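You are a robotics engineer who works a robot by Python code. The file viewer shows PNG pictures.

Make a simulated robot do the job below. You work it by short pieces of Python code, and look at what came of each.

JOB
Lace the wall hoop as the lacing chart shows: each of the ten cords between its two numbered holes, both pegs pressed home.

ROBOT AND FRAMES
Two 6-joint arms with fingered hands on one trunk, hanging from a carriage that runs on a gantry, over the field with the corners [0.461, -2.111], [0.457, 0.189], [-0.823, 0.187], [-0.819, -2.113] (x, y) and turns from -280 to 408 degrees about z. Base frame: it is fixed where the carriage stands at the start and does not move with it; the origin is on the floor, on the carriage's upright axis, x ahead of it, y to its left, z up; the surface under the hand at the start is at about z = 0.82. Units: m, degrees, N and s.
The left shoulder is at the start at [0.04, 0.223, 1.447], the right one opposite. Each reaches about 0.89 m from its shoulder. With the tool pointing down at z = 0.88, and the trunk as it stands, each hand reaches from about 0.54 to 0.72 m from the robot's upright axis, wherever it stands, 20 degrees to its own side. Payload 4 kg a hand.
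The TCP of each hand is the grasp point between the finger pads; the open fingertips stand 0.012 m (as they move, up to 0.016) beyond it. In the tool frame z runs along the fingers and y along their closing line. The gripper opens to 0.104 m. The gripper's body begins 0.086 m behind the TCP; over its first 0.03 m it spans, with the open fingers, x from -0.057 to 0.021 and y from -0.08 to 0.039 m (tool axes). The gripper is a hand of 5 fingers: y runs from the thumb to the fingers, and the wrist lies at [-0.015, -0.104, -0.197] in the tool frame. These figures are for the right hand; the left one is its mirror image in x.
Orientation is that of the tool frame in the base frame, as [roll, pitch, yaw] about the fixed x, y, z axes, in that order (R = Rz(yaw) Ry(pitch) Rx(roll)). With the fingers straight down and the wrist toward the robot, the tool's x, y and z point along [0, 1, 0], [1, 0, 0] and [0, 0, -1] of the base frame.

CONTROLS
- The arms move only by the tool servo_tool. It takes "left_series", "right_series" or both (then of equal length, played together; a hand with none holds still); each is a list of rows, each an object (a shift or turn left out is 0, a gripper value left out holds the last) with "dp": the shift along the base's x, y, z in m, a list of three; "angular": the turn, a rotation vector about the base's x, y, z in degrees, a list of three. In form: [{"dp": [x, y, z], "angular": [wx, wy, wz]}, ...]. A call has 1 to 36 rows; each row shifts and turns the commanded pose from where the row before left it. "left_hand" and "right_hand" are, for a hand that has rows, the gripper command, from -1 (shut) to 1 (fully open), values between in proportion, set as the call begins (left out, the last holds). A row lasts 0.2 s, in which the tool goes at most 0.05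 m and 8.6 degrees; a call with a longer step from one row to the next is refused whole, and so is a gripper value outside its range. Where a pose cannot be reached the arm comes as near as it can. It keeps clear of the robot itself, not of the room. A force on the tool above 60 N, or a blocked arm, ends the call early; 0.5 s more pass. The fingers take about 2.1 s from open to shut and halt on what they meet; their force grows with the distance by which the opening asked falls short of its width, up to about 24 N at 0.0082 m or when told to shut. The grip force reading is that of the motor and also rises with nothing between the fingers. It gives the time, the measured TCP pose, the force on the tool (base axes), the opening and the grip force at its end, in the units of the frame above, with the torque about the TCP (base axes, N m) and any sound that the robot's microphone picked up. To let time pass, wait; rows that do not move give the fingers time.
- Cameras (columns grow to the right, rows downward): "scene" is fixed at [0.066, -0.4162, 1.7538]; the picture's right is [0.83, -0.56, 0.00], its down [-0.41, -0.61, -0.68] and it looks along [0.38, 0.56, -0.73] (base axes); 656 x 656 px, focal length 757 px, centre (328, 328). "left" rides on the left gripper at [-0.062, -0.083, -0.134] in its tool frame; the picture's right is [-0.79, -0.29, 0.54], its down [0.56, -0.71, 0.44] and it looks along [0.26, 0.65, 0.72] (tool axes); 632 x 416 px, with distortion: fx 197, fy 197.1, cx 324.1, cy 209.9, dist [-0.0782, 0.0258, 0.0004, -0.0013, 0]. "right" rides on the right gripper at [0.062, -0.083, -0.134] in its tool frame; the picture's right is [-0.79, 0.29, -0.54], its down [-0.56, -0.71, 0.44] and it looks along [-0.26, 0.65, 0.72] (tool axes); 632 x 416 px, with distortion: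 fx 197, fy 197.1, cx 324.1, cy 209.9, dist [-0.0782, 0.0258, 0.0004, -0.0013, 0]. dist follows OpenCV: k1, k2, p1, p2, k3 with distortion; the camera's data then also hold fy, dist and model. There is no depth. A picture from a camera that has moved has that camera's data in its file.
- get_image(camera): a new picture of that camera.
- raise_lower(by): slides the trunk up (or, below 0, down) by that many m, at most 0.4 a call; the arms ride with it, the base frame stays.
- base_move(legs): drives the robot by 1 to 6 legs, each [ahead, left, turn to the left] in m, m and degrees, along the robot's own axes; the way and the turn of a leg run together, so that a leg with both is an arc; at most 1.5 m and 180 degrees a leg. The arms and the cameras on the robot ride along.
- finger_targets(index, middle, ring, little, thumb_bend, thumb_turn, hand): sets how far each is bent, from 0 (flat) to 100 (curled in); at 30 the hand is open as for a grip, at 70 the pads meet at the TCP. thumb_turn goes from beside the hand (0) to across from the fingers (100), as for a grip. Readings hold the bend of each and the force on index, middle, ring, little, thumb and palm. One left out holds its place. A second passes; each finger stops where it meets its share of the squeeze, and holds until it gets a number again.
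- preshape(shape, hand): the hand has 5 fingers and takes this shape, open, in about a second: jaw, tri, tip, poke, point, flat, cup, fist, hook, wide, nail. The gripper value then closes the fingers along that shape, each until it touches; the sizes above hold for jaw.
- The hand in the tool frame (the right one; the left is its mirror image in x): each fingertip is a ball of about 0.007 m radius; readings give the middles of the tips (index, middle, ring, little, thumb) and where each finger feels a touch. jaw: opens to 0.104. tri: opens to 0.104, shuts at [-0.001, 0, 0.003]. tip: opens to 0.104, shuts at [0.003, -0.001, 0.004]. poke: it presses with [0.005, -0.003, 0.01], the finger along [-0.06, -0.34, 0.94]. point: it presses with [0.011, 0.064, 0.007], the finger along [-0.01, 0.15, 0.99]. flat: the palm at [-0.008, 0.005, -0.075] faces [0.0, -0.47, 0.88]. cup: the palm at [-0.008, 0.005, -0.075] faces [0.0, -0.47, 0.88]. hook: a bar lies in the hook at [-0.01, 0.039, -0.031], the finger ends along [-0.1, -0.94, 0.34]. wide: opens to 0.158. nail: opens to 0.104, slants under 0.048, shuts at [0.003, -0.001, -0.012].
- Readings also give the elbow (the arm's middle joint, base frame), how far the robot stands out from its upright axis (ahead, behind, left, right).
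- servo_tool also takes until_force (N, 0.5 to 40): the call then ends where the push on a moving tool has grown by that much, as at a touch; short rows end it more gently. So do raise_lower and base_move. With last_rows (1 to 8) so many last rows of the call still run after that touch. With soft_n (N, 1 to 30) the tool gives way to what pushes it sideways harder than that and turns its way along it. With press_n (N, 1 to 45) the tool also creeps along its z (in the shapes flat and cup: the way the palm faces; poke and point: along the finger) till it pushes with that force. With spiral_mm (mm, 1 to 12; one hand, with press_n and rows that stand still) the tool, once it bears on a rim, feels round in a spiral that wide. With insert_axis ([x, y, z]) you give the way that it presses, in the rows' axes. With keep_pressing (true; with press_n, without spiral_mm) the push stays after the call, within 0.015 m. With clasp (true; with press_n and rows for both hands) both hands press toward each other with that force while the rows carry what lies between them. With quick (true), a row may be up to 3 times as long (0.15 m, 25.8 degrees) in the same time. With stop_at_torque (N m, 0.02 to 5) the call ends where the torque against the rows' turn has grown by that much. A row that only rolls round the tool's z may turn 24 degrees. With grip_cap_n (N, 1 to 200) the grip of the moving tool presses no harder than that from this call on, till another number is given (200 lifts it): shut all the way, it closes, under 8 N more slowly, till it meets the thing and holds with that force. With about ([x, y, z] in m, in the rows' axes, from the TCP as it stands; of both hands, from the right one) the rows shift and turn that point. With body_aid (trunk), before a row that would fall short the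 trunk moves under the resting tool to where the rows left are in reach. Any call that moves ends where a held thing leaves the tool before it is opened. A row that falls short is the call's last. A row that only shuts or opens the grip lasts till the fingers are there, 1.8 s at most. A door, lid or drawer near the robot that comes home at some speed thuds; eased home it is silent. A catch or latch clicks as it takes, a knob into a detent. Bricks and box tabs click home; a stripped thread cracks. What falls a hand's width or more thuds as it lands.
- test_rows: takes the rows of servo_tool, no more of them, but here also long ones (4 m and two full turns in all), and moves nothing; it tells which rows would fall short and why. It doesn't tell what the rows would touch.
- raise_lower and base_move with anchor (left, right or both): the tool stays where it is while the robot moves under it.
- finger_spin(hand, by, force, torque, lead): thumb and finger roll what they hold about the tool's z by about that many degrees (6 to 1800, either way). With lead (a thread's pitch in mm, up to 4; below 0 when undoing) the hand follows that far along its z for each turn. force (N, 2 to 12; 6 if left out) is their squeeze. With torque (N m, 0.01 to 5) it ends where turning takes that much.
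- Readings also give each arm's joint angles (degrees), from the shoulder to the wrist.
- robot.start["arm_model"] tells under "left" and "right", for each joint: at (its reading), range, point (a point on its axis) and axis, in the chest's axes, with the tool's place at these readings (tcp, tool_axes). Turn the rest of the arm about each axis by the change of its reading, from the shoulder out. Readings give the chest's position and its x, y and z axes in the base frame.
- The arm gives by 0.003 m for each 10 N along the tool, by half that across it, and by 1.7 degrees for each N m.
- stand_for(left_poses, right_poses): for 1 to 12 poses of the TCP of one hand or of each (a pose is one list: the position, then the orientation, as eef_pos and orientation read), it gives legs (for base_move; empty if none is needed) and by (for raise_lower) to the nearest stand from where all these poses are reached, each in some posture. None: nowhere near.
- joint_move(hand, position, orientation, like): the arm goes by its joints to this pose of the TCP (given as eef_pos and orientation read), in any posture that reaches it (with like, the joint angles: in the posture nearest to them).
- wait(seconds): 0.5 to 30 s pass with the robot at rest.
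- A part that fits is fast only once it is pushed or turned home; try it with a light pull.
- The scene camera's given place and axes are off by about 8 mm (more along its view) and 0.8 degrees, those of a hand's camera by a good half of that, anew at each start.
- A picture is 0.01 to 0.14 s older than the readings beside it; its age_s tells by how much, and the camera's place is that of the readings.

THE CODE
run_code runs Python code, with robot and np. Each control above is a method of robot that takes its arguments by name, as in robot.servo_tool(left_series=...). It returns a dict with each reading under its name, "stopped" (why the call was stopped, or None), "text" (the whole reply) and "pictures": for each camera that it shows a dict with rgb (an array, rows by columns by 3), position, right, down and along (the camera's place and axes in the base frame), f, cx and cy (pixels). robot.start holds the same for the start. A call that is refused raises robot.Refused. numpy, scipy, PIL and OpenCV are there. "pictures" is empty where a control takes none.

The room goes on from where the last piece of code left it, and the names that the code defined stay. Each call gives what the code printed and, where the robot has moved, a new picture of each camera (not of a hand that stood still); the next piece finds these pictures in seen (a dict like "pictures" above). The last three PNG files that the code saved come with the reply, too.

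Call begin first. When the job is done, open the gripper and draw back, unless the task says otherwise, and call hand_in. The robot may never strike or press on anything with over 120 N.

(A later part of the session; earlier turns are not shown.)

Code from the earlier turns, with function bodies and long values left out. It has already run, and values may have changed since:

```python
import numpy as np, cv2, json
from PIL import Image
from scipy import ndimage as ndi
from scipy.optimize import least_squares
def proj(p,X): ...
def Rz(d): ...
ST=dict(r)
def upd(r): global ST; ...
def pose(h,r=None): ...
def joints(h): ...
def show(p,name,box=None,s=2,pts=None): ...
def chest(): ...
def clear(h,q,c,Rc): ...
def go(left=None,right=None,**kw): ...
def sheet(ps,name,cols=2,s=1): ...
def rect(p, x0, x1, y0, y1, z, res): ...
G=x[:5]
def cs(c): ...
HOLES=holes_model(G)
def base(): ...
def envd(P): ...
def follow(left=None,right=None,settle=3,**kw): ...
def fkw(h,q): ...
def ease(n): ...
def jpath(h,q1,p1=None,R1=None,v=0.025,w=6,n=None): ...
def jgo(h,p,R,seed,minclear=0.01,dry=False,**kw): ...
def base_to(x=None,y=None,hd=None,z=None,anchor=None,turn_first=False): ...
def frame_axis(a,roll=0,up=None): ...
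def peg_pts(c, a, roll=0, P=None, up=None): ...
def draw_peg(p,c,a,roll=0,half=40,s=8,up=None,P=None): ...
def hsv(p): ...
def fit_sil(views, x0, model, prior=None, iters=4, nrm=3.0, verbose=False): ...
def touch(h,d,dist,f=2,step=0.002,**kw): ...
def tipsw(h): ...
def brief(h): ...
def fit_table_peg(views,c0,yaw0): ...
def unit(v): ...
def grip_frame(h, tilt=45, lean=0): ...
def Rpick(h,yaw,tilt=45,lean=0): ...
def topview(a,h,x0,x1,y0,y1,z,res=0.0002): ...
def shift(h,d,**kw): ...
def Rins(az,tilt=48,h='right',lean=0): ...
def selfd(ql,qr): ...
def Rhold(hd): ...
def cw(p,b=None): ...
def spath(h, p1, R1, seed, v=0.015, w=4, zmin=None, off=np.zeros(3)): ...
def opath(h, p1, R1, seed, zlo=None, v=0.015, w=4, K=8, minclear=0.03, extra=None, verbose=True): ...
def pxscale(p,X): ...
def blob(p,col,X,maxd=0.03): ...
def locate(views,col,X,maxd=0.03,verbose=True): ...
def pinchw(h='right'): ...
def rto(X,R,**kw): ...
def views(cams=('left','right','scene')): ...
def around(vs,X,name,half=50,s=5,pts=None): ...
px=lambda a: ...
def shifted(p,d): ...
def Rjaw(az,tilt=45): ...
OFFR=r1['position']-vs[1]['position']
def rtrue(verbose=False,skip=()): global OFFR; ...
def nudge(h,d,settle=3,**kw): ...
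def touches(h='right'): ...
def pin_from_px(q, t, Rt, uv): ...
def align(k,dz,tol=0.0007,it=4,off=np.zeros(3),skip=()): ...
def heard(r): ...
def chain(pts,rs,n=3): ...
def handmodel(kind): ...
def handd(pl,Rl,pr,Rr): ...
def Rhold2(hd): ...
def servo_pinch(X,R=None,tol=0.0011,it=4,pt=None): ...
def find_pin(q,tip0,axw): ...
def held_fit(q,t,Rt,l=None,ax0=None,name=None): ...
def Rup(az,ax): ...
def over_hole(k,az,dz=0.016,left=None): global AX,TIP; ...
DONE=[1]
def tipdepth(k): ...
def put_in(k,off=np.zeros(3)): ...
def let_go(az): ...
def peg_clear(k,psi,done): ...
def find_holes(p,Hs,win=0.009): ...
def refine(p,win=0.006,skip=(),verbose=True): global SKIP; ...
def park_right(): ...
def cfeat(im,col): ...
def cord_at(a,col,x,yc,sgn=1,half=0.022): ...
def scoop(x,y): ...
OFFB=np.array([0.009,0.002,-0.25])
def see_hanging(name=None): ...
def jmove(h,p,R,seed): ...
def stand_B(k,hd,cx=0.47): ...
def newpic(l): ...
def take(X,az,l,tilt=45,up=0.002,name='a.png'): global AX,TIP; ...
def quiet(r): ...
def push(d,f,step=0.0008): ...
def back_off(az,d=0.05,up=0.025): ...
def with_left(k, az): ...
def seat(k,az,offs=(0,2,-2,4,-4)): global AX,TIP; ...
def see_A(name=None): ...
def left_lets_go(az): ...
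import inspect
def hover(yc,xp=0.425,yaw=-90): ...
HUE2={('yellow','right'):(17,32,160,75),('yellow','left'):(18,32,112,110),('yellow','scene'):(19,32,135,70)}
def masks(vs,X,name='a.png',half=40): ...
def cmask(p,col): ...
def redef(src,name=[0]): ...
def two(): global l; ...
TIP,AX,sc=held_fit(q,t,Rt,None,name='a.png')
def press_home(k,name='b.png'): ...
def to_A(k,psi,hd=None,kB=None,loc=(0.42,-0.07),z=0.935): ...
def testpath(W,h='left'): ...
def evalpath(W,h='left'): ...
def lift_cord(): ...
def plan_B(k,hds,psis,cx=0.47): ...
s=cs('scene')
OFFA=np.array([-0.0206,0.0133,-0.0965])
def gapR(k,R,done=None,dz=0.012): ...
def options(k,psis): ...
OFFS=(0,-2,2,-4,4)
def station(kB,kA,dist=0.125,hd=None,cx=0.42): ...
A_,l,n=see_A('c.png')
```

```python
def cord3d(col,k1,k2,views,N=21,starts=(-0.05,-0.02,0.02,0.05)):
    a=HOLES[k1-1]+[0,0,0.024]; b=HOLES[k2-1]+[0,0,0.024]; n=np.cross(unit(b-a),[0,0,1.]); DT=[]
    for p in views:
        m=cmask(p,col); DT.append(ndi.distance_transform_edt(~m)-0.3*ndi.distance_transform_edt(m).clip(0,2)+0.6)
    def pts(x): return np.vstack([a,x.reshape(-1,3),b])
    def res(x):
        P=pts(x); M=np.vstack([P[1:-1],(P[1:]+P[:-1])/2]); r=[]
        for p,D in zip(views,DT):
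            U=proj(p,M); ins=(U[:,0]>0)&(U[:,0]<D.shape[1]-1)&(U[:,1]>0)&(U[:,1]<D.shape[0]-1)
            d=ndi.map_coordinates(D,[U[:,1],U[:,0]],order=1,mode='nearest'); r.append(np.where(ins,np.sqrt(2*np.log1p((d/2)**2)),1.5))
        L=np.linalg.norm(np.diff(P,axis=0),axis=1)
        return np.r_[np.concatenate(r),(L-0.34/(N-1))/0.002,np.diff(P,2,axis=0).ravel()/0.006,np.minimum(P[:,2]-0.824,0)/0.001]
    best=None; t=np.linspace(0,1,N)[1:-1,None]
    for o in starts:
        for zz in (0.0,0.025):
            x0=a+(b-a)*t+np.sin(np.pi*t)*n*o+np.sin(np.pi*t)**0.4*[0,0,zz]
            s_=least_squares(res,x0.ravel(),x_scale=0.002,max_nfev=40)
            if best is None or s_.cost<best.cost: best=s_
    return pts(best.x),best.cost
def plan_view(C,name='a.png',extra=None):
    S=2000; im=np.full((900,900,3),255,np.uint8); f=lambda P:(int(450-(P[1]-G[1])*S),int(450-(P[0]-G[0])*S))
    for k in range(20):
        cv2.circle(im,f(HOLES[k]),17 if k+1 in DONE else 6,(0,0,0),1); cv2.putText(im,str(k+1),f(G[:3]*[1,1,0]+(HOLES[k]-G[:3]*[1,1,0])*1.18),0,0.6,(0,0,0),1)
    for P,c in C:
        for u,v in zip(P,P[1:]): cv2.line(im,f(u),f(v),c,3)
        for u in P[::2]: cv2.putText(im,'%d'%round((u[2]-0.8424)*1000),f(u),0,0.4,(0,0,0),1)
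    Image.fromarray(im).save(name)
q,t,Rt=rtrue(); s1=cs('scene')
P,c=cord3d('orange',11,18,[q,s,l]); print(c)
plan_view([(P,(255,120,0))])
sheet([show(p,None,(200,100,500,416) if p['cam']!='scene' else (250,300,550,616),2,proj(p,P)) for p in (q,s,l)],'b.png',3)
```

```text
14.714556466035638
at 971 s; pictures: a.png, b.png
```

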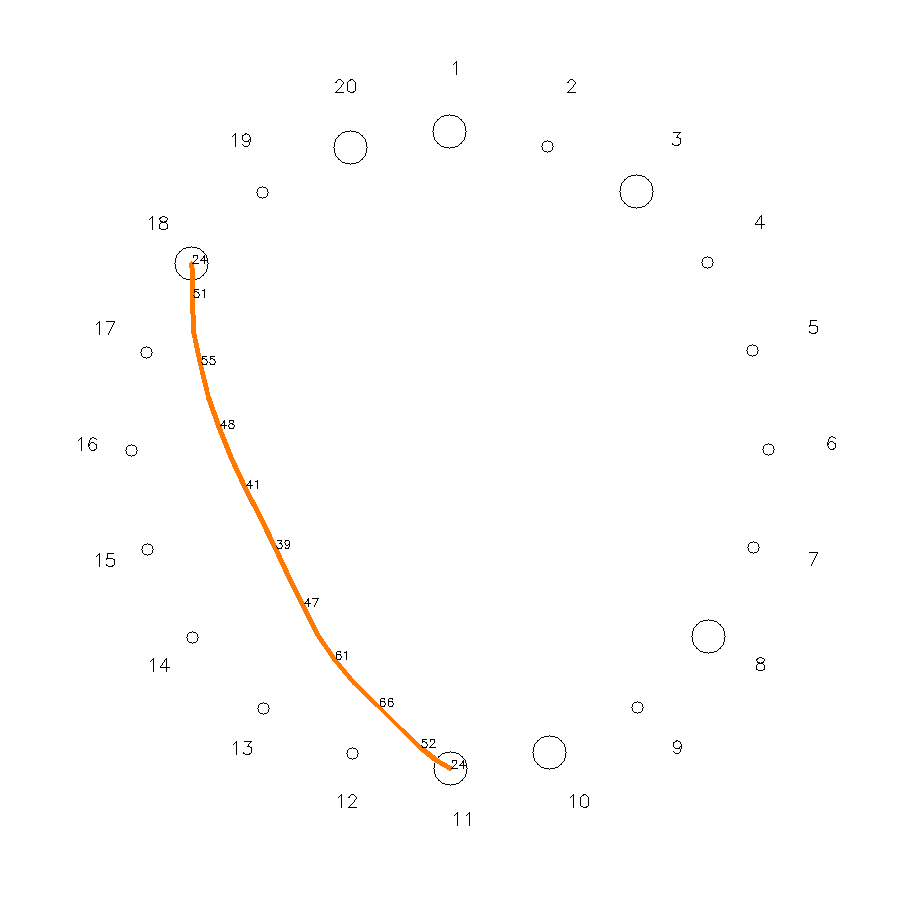

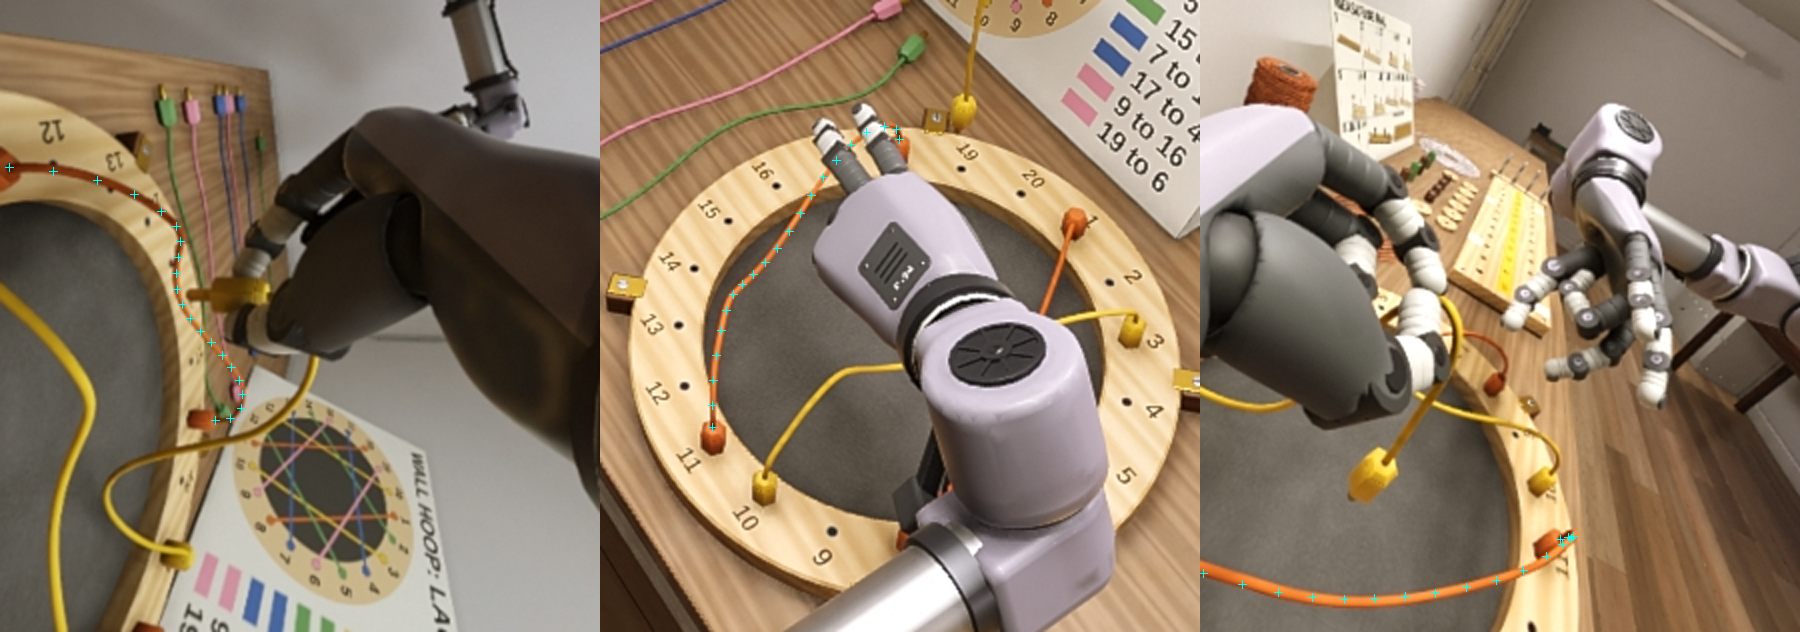

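```python
q,t,Rt=to_A(13,30,kB=20,z=0.95)
sn=seat(13,30,OFFS)
if not sn: print(press_home(13,'a.png'))
```

```text
peg after base move [0.368  0.1115] from other hole 0.268
  peg after base move [0.368  0.1115] from other hole 0.268
base [-0.05    0.1814 -0.3     1.4177]
OFF right [-0.0015  0.0023 -0.0013] [-0.4  0.   0.4] []
  right holes [12, 13, 14, 15, 16] shift [ 2.1 -3.4 -1. ] res 0.06
  held: pin score 0.74 edges [28] cost 0.20 axis [-0.008 -0.003 -1.   ] grip-centre mm [ 1.9 -0.1  0.2]
  tip-hole mm [-0.9  1.9 16.8] [  -7.    3.   85. -116.   70.   37.]
  servo err mm [ 0.3 -0.   0.1] steps 3
  offset 0 push [-0.4 -0.1 -7.5] [-0.3, 0.1, 1.9] []
    [ -0.5   0.3 -10.6] [-1.34 -0.52  7.63] []
  end [ -0.5   0.3 -10.6] [-1.34 -0.52  7.63] no snap
  open [0.008, 0.0238, 0.0042] [0.001, -0.0232, 0.003] [0.0, 0.1, 0.0, 0.1, 0.0, 0.1] [0.0, -0.8, -1.0]
  servo err mm [0.7 0.3 0.3] steps 2
  closed [0.0054, 0.0056, 0.0027] [0.0004, -0.0079, 0.0038] [0.0, 0.1, 0.0, 0.1, 0.1, 0.0]
  push [ 1.1 -1.8 37.2] [0.9, 0.0, 1.1] []
    [ 1.5 -0.9 36.3] [ 1.34 -0.99  4.06] [] [1.7, 0.0, 0.1, 0.1, 0.0, 0.0]
    [ 1.3 -0.  36. ] [ 0.62 -0.63  7.12] [] [4.6, 0.1, 0.0, 0.2, 0.0, 0.0]
    [ 1.4 -1.8 32.7] [ 0.94 -0.37  6.3 ] ['heard: snap'] [1.4, 0.0, 0.1, 0.1, 0.0, 0.1]
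  end [ 1.2 -1.6 32.3] [1.16, -0.65, 3.6]
True
at 1014 s; pictures: scene, right, left, b.png, a.png
```

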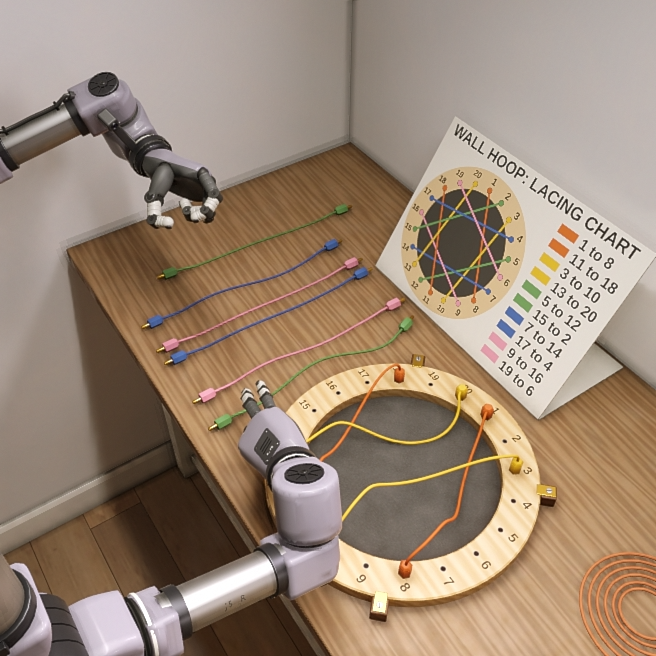

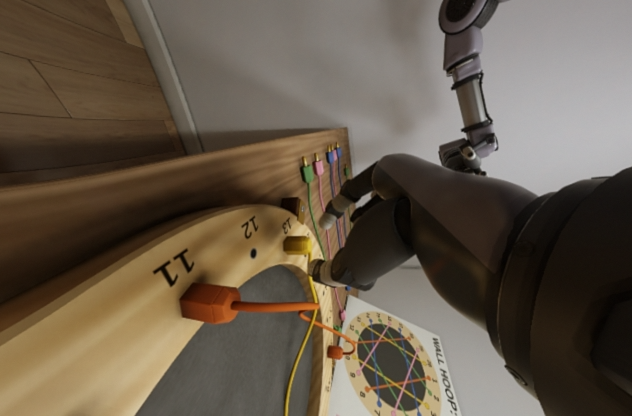

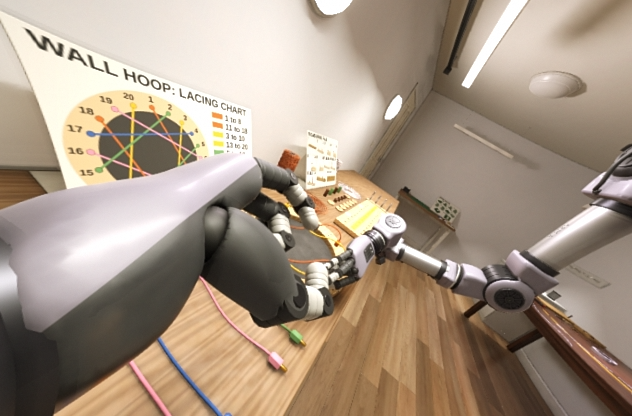

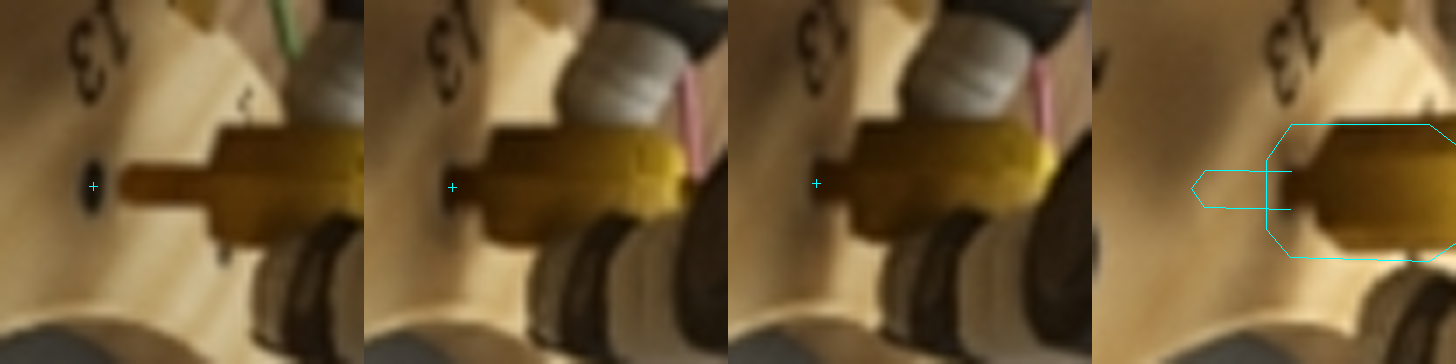

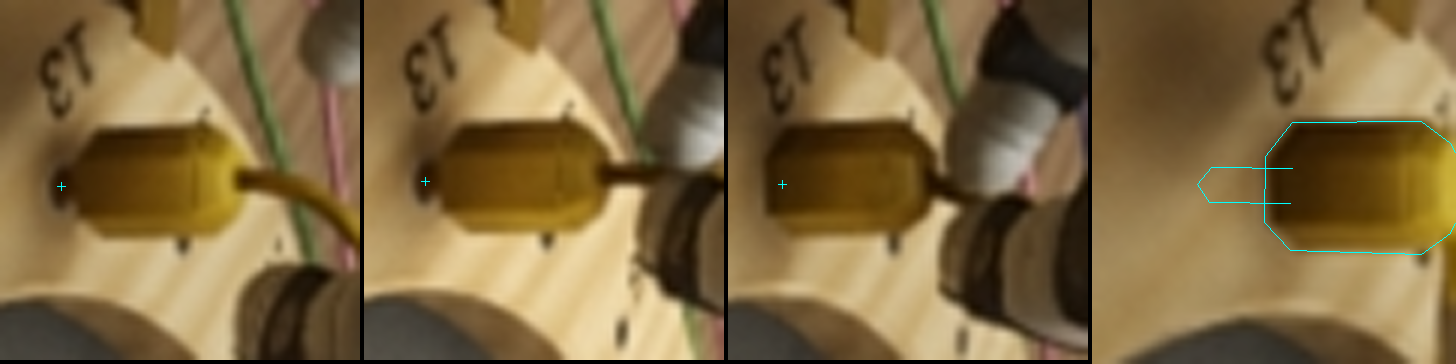

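```python
back_off(30,up=0.025); park_right()
print(base_to(-0.015,-0.04,0))
s=cs('scene'); im,xs,ys=rect(s,0.27,0.80,0.17,0.65,0.8225,0.0005)
for y in np.arange(0.2,0.65,0.05): cv2.putText(im,'%.2f'%y,(int((ys[0]-y)/0.0005)-15,15),0,0.45,(255,255,255),1); cv2.line(im,(int((ys[0]-y)/0.0005),18),(int((ys[0]-y)/0.0005),40),(255,255,255),1)
for x in np.arange(0.3,0.8,0.05): cv2.putText(im,'-%.2f'%x,(0,int((xs[0]-x)/0.0005)+4),0,0.45,(255,255,255),1)
Image.fromarray(im).save('a.png')
```

```text
[-0.0135 -0.0417 -0.6     1.4184]
at 1020 s; pictures: scene, right, left, a.png
```

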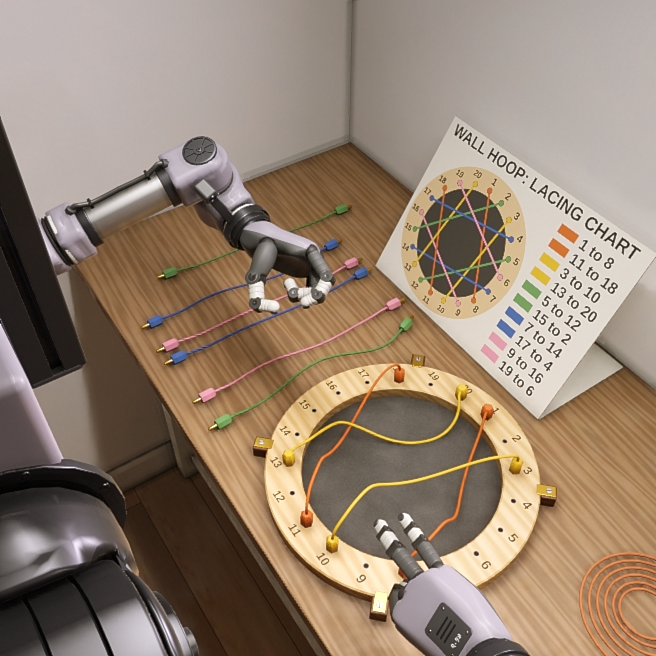

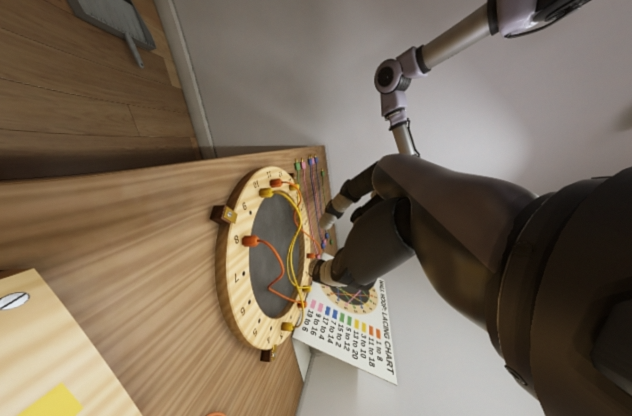

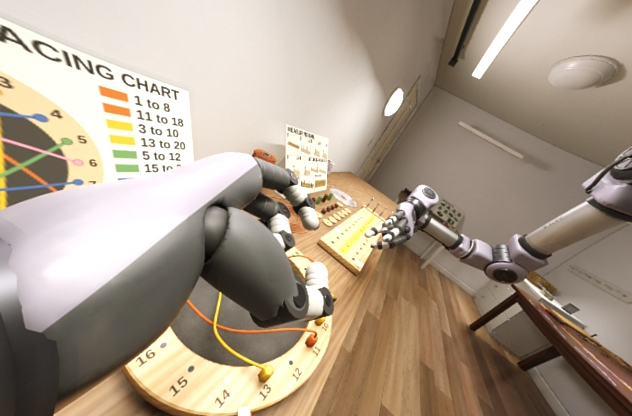

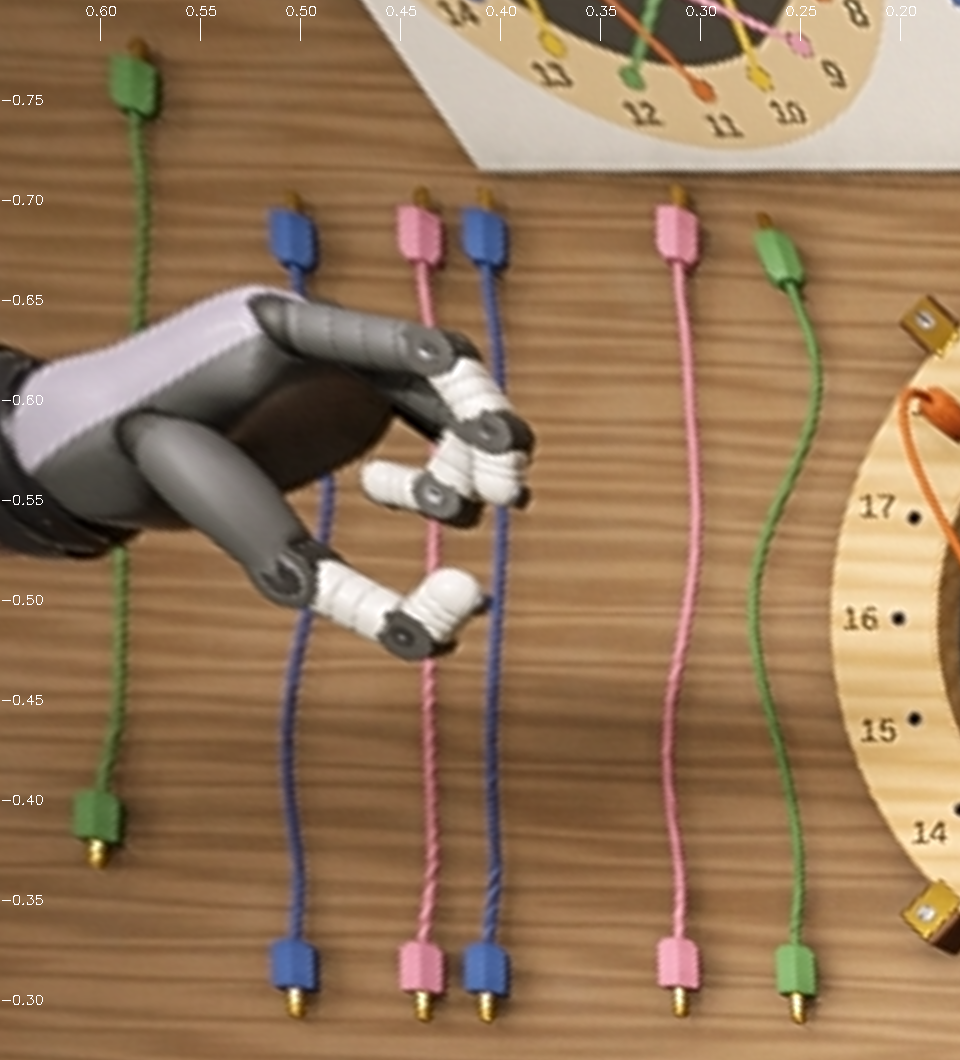

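```python
redef(inspect.getsource(hover).replace("if yaw==-90:","if yaw<0:"))
COL='green'
a=hover(0.264,yaw=-82)
print(cord_at(a,COL,0.425,0.262,-1),joints('left'),tipsw('left').round(4),ST['left_grip_width'])
Image.fromarray(topview(a,'left',0.29,0.50,0.19,0.34,0.8225,0.0003)).save('a.png')
```

```text
base [-0.0173 -0.0348 -0.7     1.4184]
left opath n 14 margin 22 clear 0.107 table 17 zmin 0.900 x 0.39..0.43 [  9.  21.  91.  58. -93. -77.]
OFF left [ 0.003  -0.0011 -0.0003] [ 0.2  0.3 -0.2] []
(0.2602, 13.4, 51) [ 11.4  18.1  80.4  54.4 -88.7 -84.3] [[0.4229 0.2487 0.8635]
 [0.437  0.2671 0.8987]
 [0.4534 0.2732 0.9064]
 [0.4684 0.2778 0.9125]
 [0.4252 0.2763 0.865 ]] 0.0126
at 1027 s; pictures: scene, right, left, a.png
```

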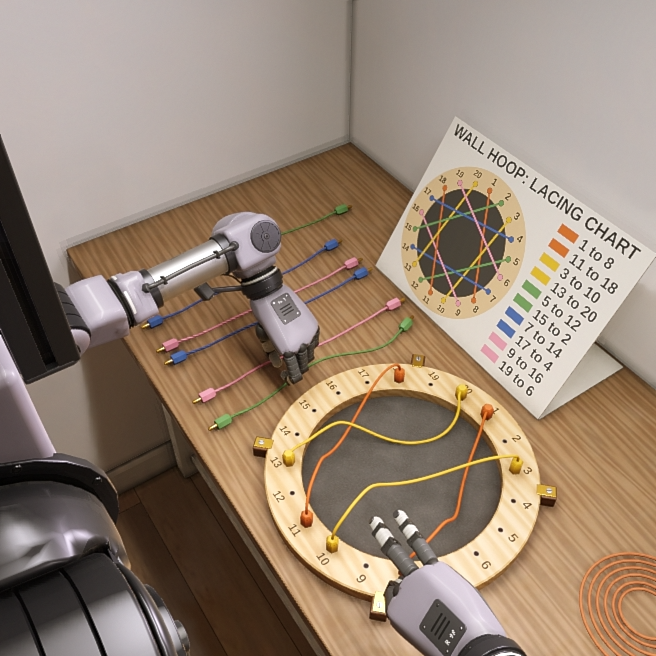

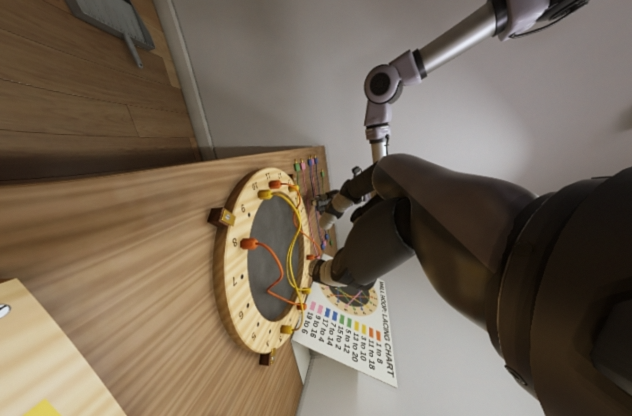

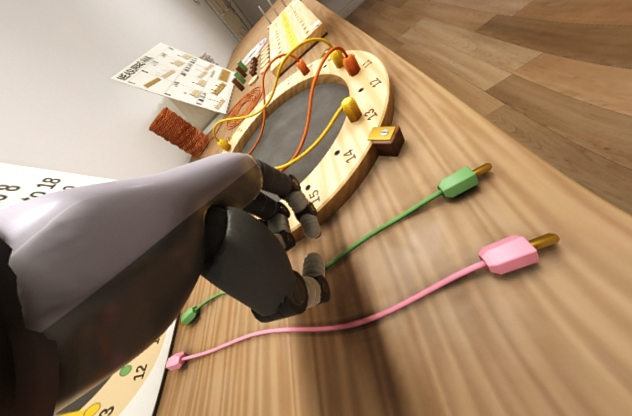

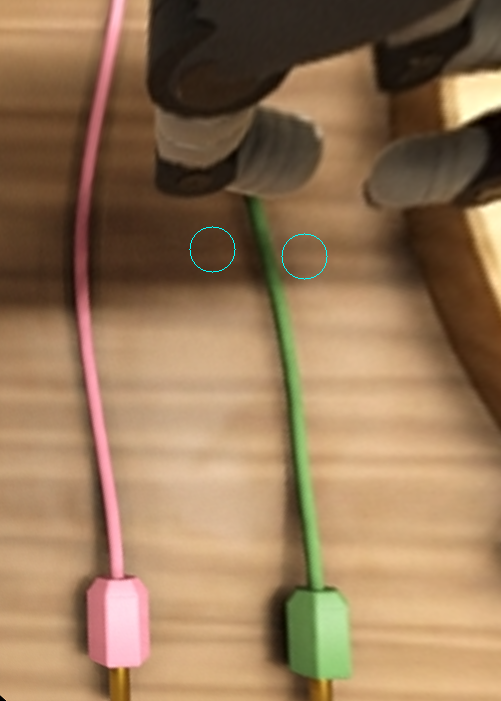

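```python
scoop(0.424,0.2628); print(joints('left'),pose('left')[0])
```

```text
OFF left [-0.0013  0.0015  0.0024] [0. 0. 0.] []
  down [[0.423, 0.2502, 0.8256], [0.4248, 0.2769, 0.8272]] [1.7, 0.0, 0.0, 0.0, 1.6, 0.1]
  lifted [-0.006, 0.002, -0.0115] [-0.0008, -0.0076, -0.0143]
[ 11.6  17.9  79.1  54.2 -88.1 -85.2] [0.4279 0.263  0.8473]
at 1036 s; pictures: scene, left
```

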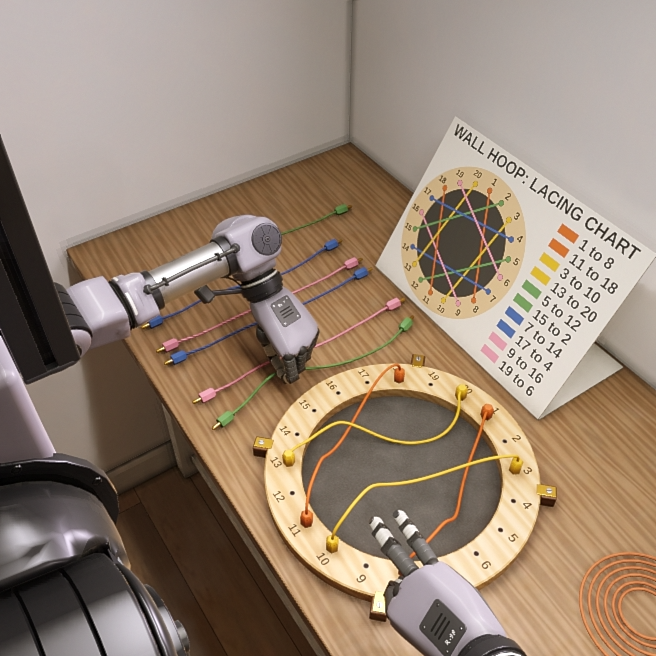

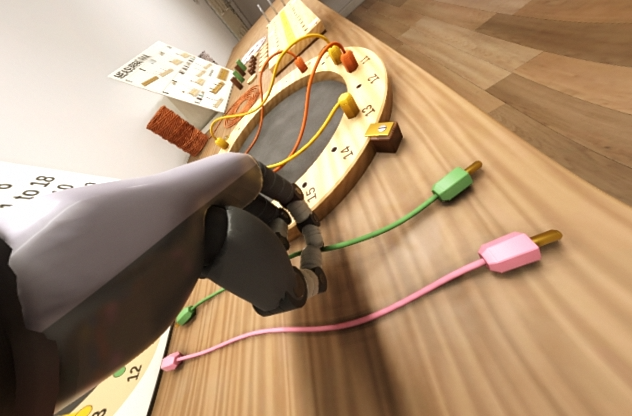

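```python
go(right=(cw([0.34,-0.15,1.02]),None),v=0.02)
lift_cord()
for k in (5,12): print(k,[(a,round(peg_clear(k,a,DONE)*1000)) for a in range(-30,100,10)])
plan_B(5,(-25,-15,0),(10,25,40))
```

```text
lift path (True, 26, 0.085, array([ 14.,  47., 102., 101., -75.,   4.]))
left opath n 16 margin 14 clear 0.241 table 4 zmin 1.142 x 0.42..0.47 [  24.   14.   99.  101. -101.   12.]
5 [(-30, 18), (-20, 32), (-10, 43), (0, 53), (10, 64), (20, 74), (30, 78), (40, 82), (50, 78), (60, 75), (70, 71), (80, 68), (90, 63)]
12 [(-30, 5), (-20, 9), (-10, 7), (0, 0), (10, -7), (20, -9), (30, -9), (40, -4), (50, 2), (60, 9), (70, 17), (80, 16), (90, 19)]
-25 10 [0.47 0.  ] gap 0.0640 [(True, 5, 0.026, [8, -3, 61, -116, 70, 27]), (True, 5, 0.105, [6, -3, 79, -120, 77, 42])]
-25 25 [0.47 0.  ] gap 0.0760 [(True, 7, 0.017, [17, -1, 49, -118, 82, 18]), (True, 6, 0.099, [14, -2, 69, -119, 90, 33])]
-25 40 [0.47 0.  ] gap 0.0816 [(True, 7, 0.016, [29, -1, 32, -123, 90, 7]), (True, 6, 0.098, [23, -2, 56, -122, 101, 23])]
-15 10 [ 0.47 -0.  ] gap 0.0640 [(True, 4, 0.026, [3, -4, 67, -116, 61, 32]), (True, 3, 0.105, [1, -5, 85, -123, 69, 47])]
-15 25 [ 0.47 -0.  ] gap 0.0760 [(True, 6, 0.017, [11, -2, 57, -116, 74, 24]), (True, 6, 0.099, [9, -2, 76, -119, 82, 39])]
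-15 40 [ 0.47 -0.  ] gap 0.0816 [(True, 7, 0.016, [21, -1, 44, -119, 85, 15]), (True, 7, 0.098, [17, -1, 65, -120, 93, 30])]
0 10 [0.47 0.  ] gap 0.0640 [(False, 0, 0.026, [-3, -8, 73, -118, 47, 38]), (False, 0, 0.102, [-5, -8, 92, -130, 57, 55])]
0 25 [0.47 0.  ] gap 0.0760 [(True, 4, 0.017, [3, -4, 67, -116, 61, 32]), (True, 3, 0.099, [1, -5, 85, -123, 69, 47])]
0 40 [0.47 0.  ] gap 0.0816 [(True, 6, 0.016, [11, -2, 57, -116, 74, 24]), (True, 6, 0.098, [9, -2, 76, -119, 82, 39])]
at 1048 s; pictures: scene, right, left
```

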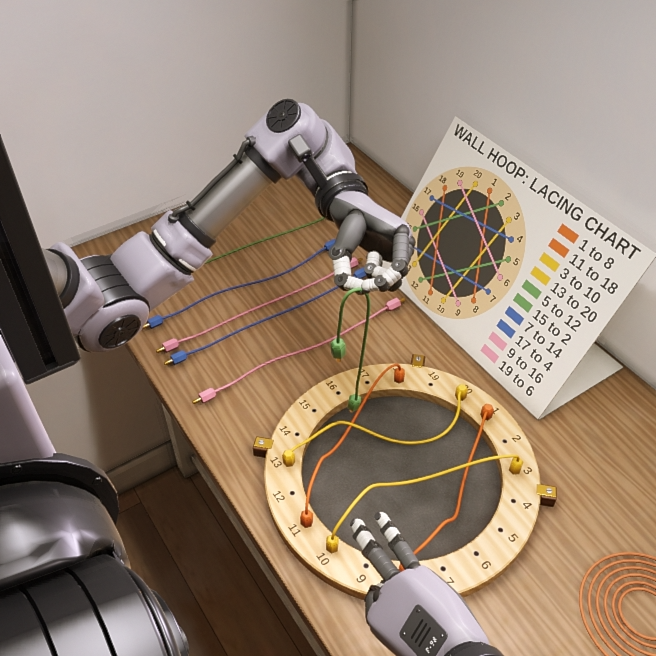

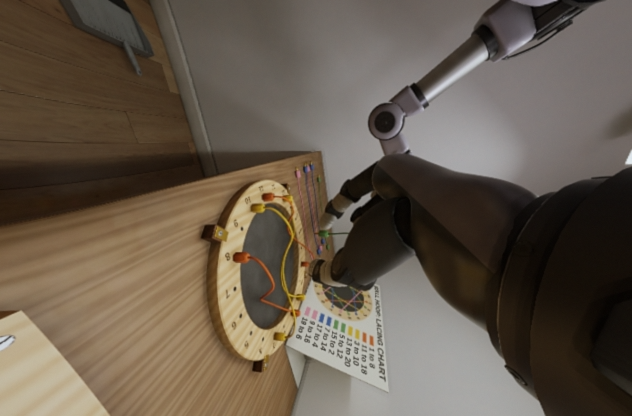

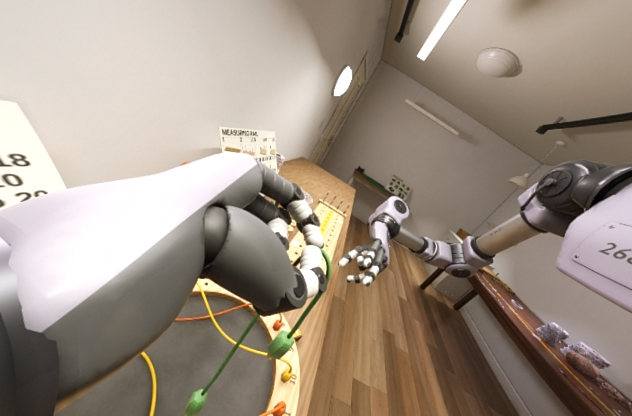

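```python
def stand_B(k,hd,cx=0.47,cy=0.0):
    xy=HOLES[k-1][:2]-Rz(hd)[:2,:2]@[cx,cy]; xy=np.minimum(xy,[0.12,0.183])
    upd(robot.raise_lower(by=0.035))
    print('base',base_to(xy[0],xy[1],hd,None))
    b=base(); loc=Rz(-b[2])[:2,:2]@(HOLES[k-1][:2]-b[:2])
    go(left=(cw([min(loc[0],0.47)-0.015,-0.003,1.187+b[3]-1.412]),Rhold2(b[2])),v=0.01,w=3)
    upd(robot.raise_lower(by=float(1.412-base()[3]))); upd(robot.wait(seconds=3)); print('  hole in chest frame',loc,joints('left').round(),pose('left')[0])
stand_B(5,-25)
B,A_,l=see_hanging('a.png'); masks([l,rtrue()[0],cs('scene')],B if B is not None else pose('left')[0]+OFFB,'b.png')
```

```text
base [  0.1041   0.0746 -25.2      1.4513]
  hole in chest frame [0.471  0.0035] [  27.   -4.   98.   84. -104.   14.] [ 0.5127 -0.122   1.1875]
[('left', ([224.2, 371.5], 191)), ('right', None), ('scene', ([511.1, 490.5], 174))]
  -> [ 0.5242 -0.1256  0.9507] [0.6, 0.7]
[('left', ([286.9, 338.1], 257)), ('right', None), ('scene', ([503.3, 410.7], 250))]
  -> [ 0.5013 -0.0994  1.0989] [0.5, 0.5]
  offsets [ 0.012   0.0017 -0.2368] [-0.02    0.0156 -0.0886]
at 1063 s; pictures: scene, right, left, a.png, b.png
```

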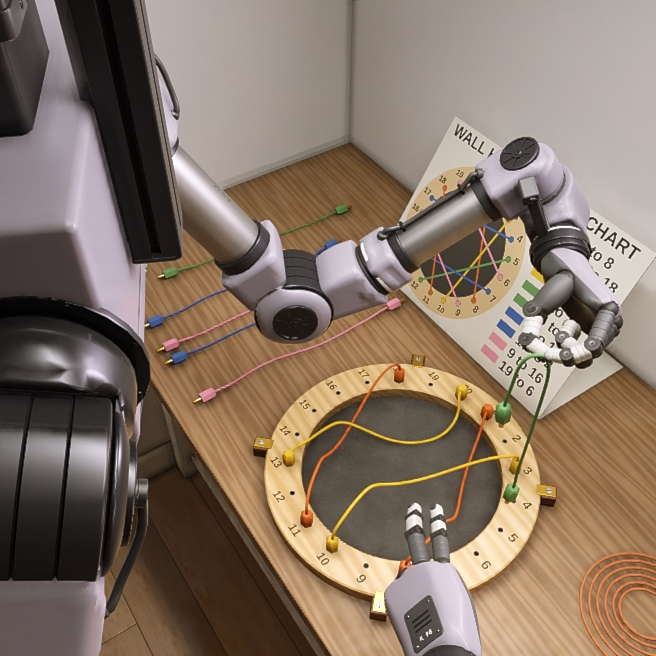

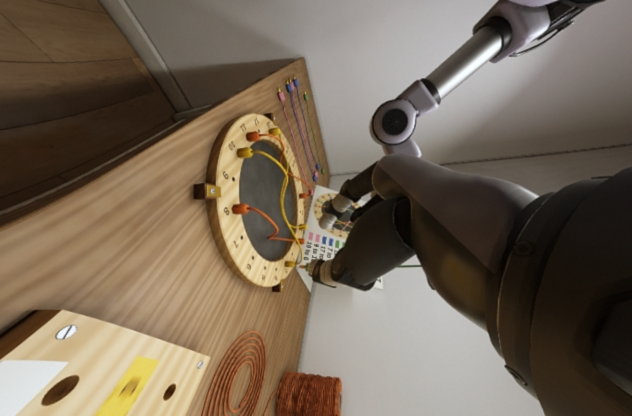

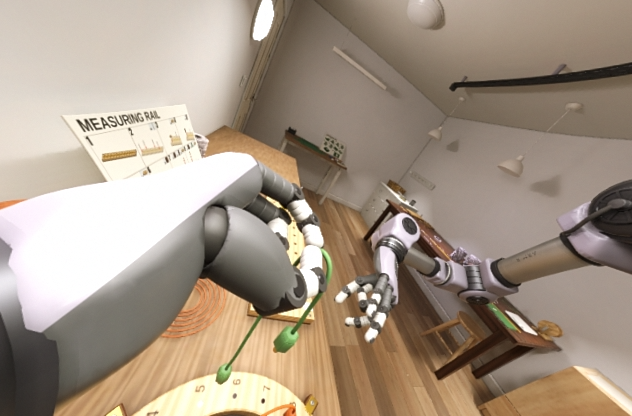

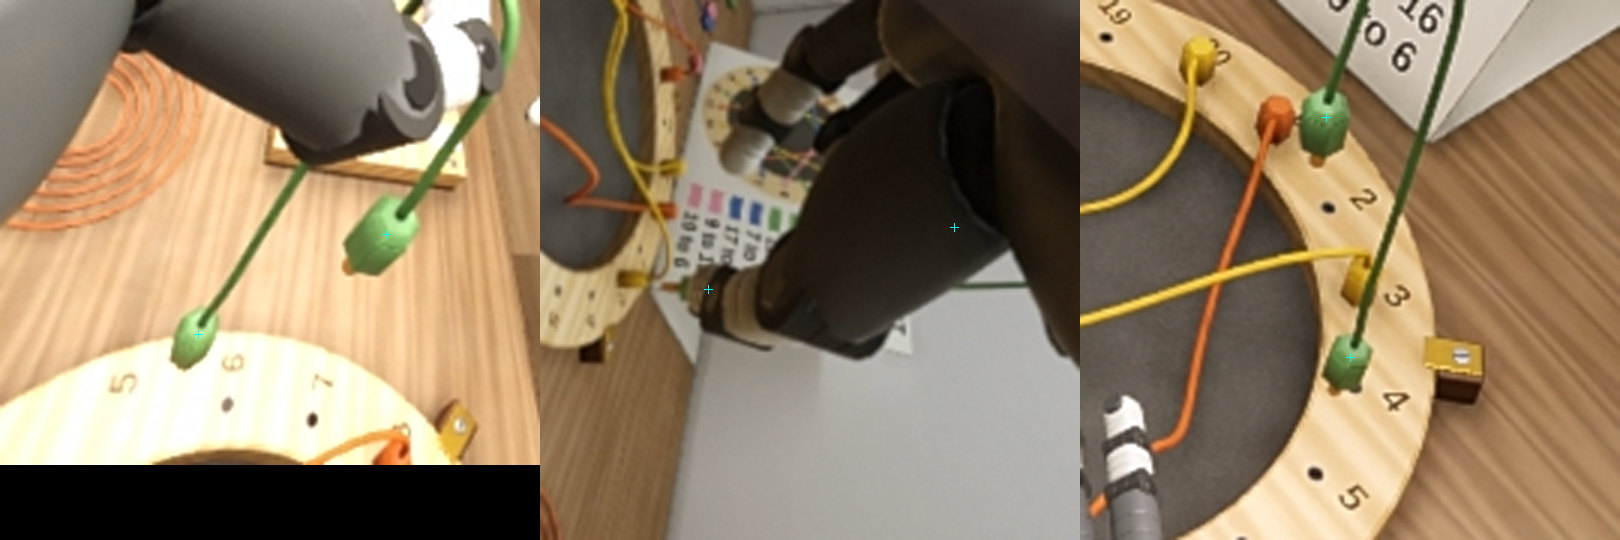

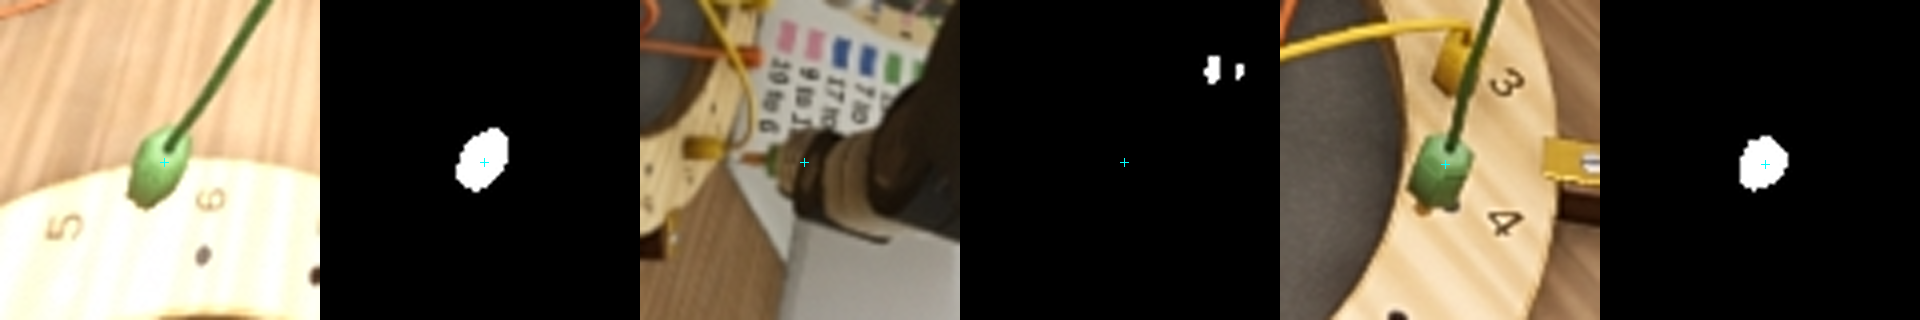

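```python
HUE2.update({('green','right'):(28,80,50,18),('green','left'):(33,80,45,30),('green','scene'):(29,80,45,22)})
B,A_,l=see_hanging(); OFFA=Rz(-base()[2])@(A_-pose('left')[0])
az=10; R=Rins(az,45); fw=Rz(az)@[1,0,0]; p1=B-OFFR-0.07*(Rz(12)@fw)
rto(p1*[1,1,0]+[0,0,pinchw()[2]-0.02]-0.03*fw,R,v=0.02,settle=0); rto(p1,R,v=0.015); upd(robot.wait(seconds=0.5))
l=newpic(l); q,t,Rt=rtrue(True); masks([l,q,cs('scene')],B,'b.png'); locate([l,q],COL,B,0.015)
```

```text
[('left', ([223.8, 372.3], 252)), ('right', None), ('scene', ([511.0, 491.5], 278))]
  -> [ 0.5249 -0.1246  0.9467] [0.1, 0.1]
[('left', ([286.3, 338.5], 310)), ('right', None), ('scene', ([503.1, 411.5], 333))]
  -> [ 0.5016 -0.0989  1.0966] [0.2, 0.2]
  offsets [ 0.0121  0.0028 -0.2408] [-0.0199  0.0161 -0.0909]
  right holes [4, 5, 6, 7, 9] shift [-0.5 -1.5 -1.5] res 0.02
[('left', ([223.5, 372.8], 258)), ('right', None)]
at 1067 s; pictures: scene, right, b.png
```

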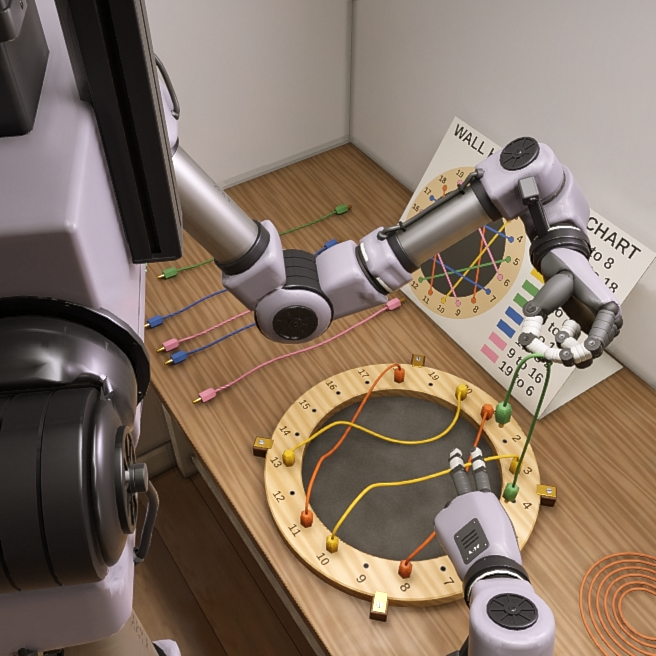

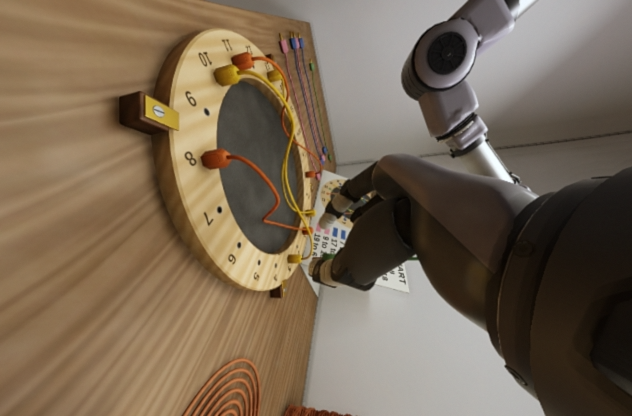

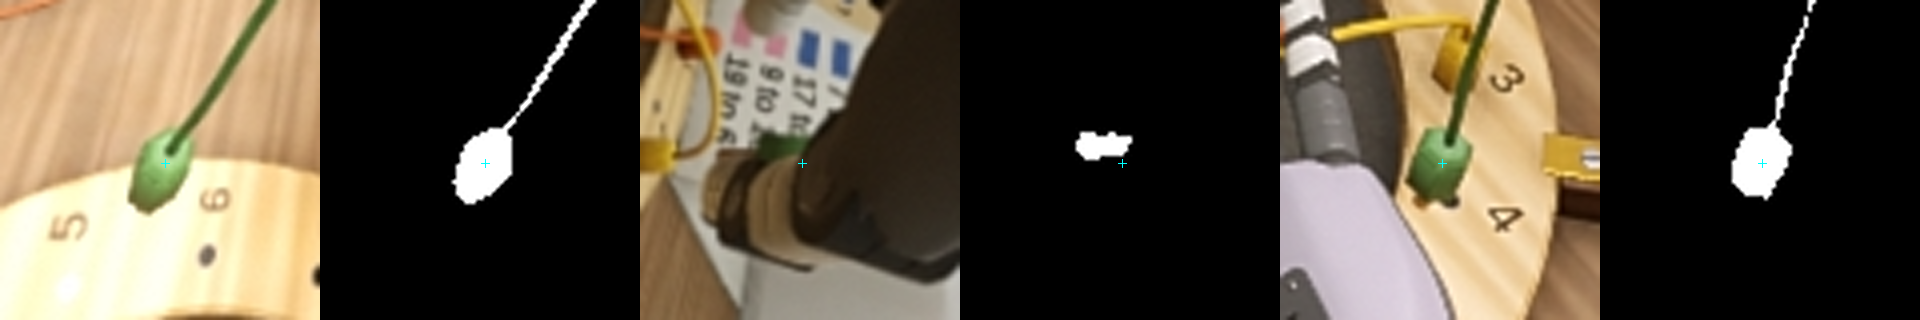

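```python
take(B-[0,0,0.002],10,l,usel=False)
options(5,(10,))
```

```text
peg [ 0.5251 -0.124   0.9458] moved mm [0.2 0.7 1.1] [('left', 263), ('right', 365)]
  hand gap 0.116
  servo err mm [-0.2 -0.   0.1] steps 0
  peg off by px 1.1695621825253504
  grip [10.4, 0.0, 0.1, 0.0, 10.2, 0.1] [0.0063, 0.0085, 0.0008] [-0.0017, -0.0155, 0.0038] 0.0097
  held: pin score 0.62 edges [20] cost 0.41 axis [-0.01   0.043 -0.999] grip-centre mm [ 0.5 -3.7  4.5]
10 True [   8.   -3.   63. -118.   69.   27.] 5 gap 0.0636 clear 0.031 hoop
at 1080 s; pictures: scene, right, a.png
```

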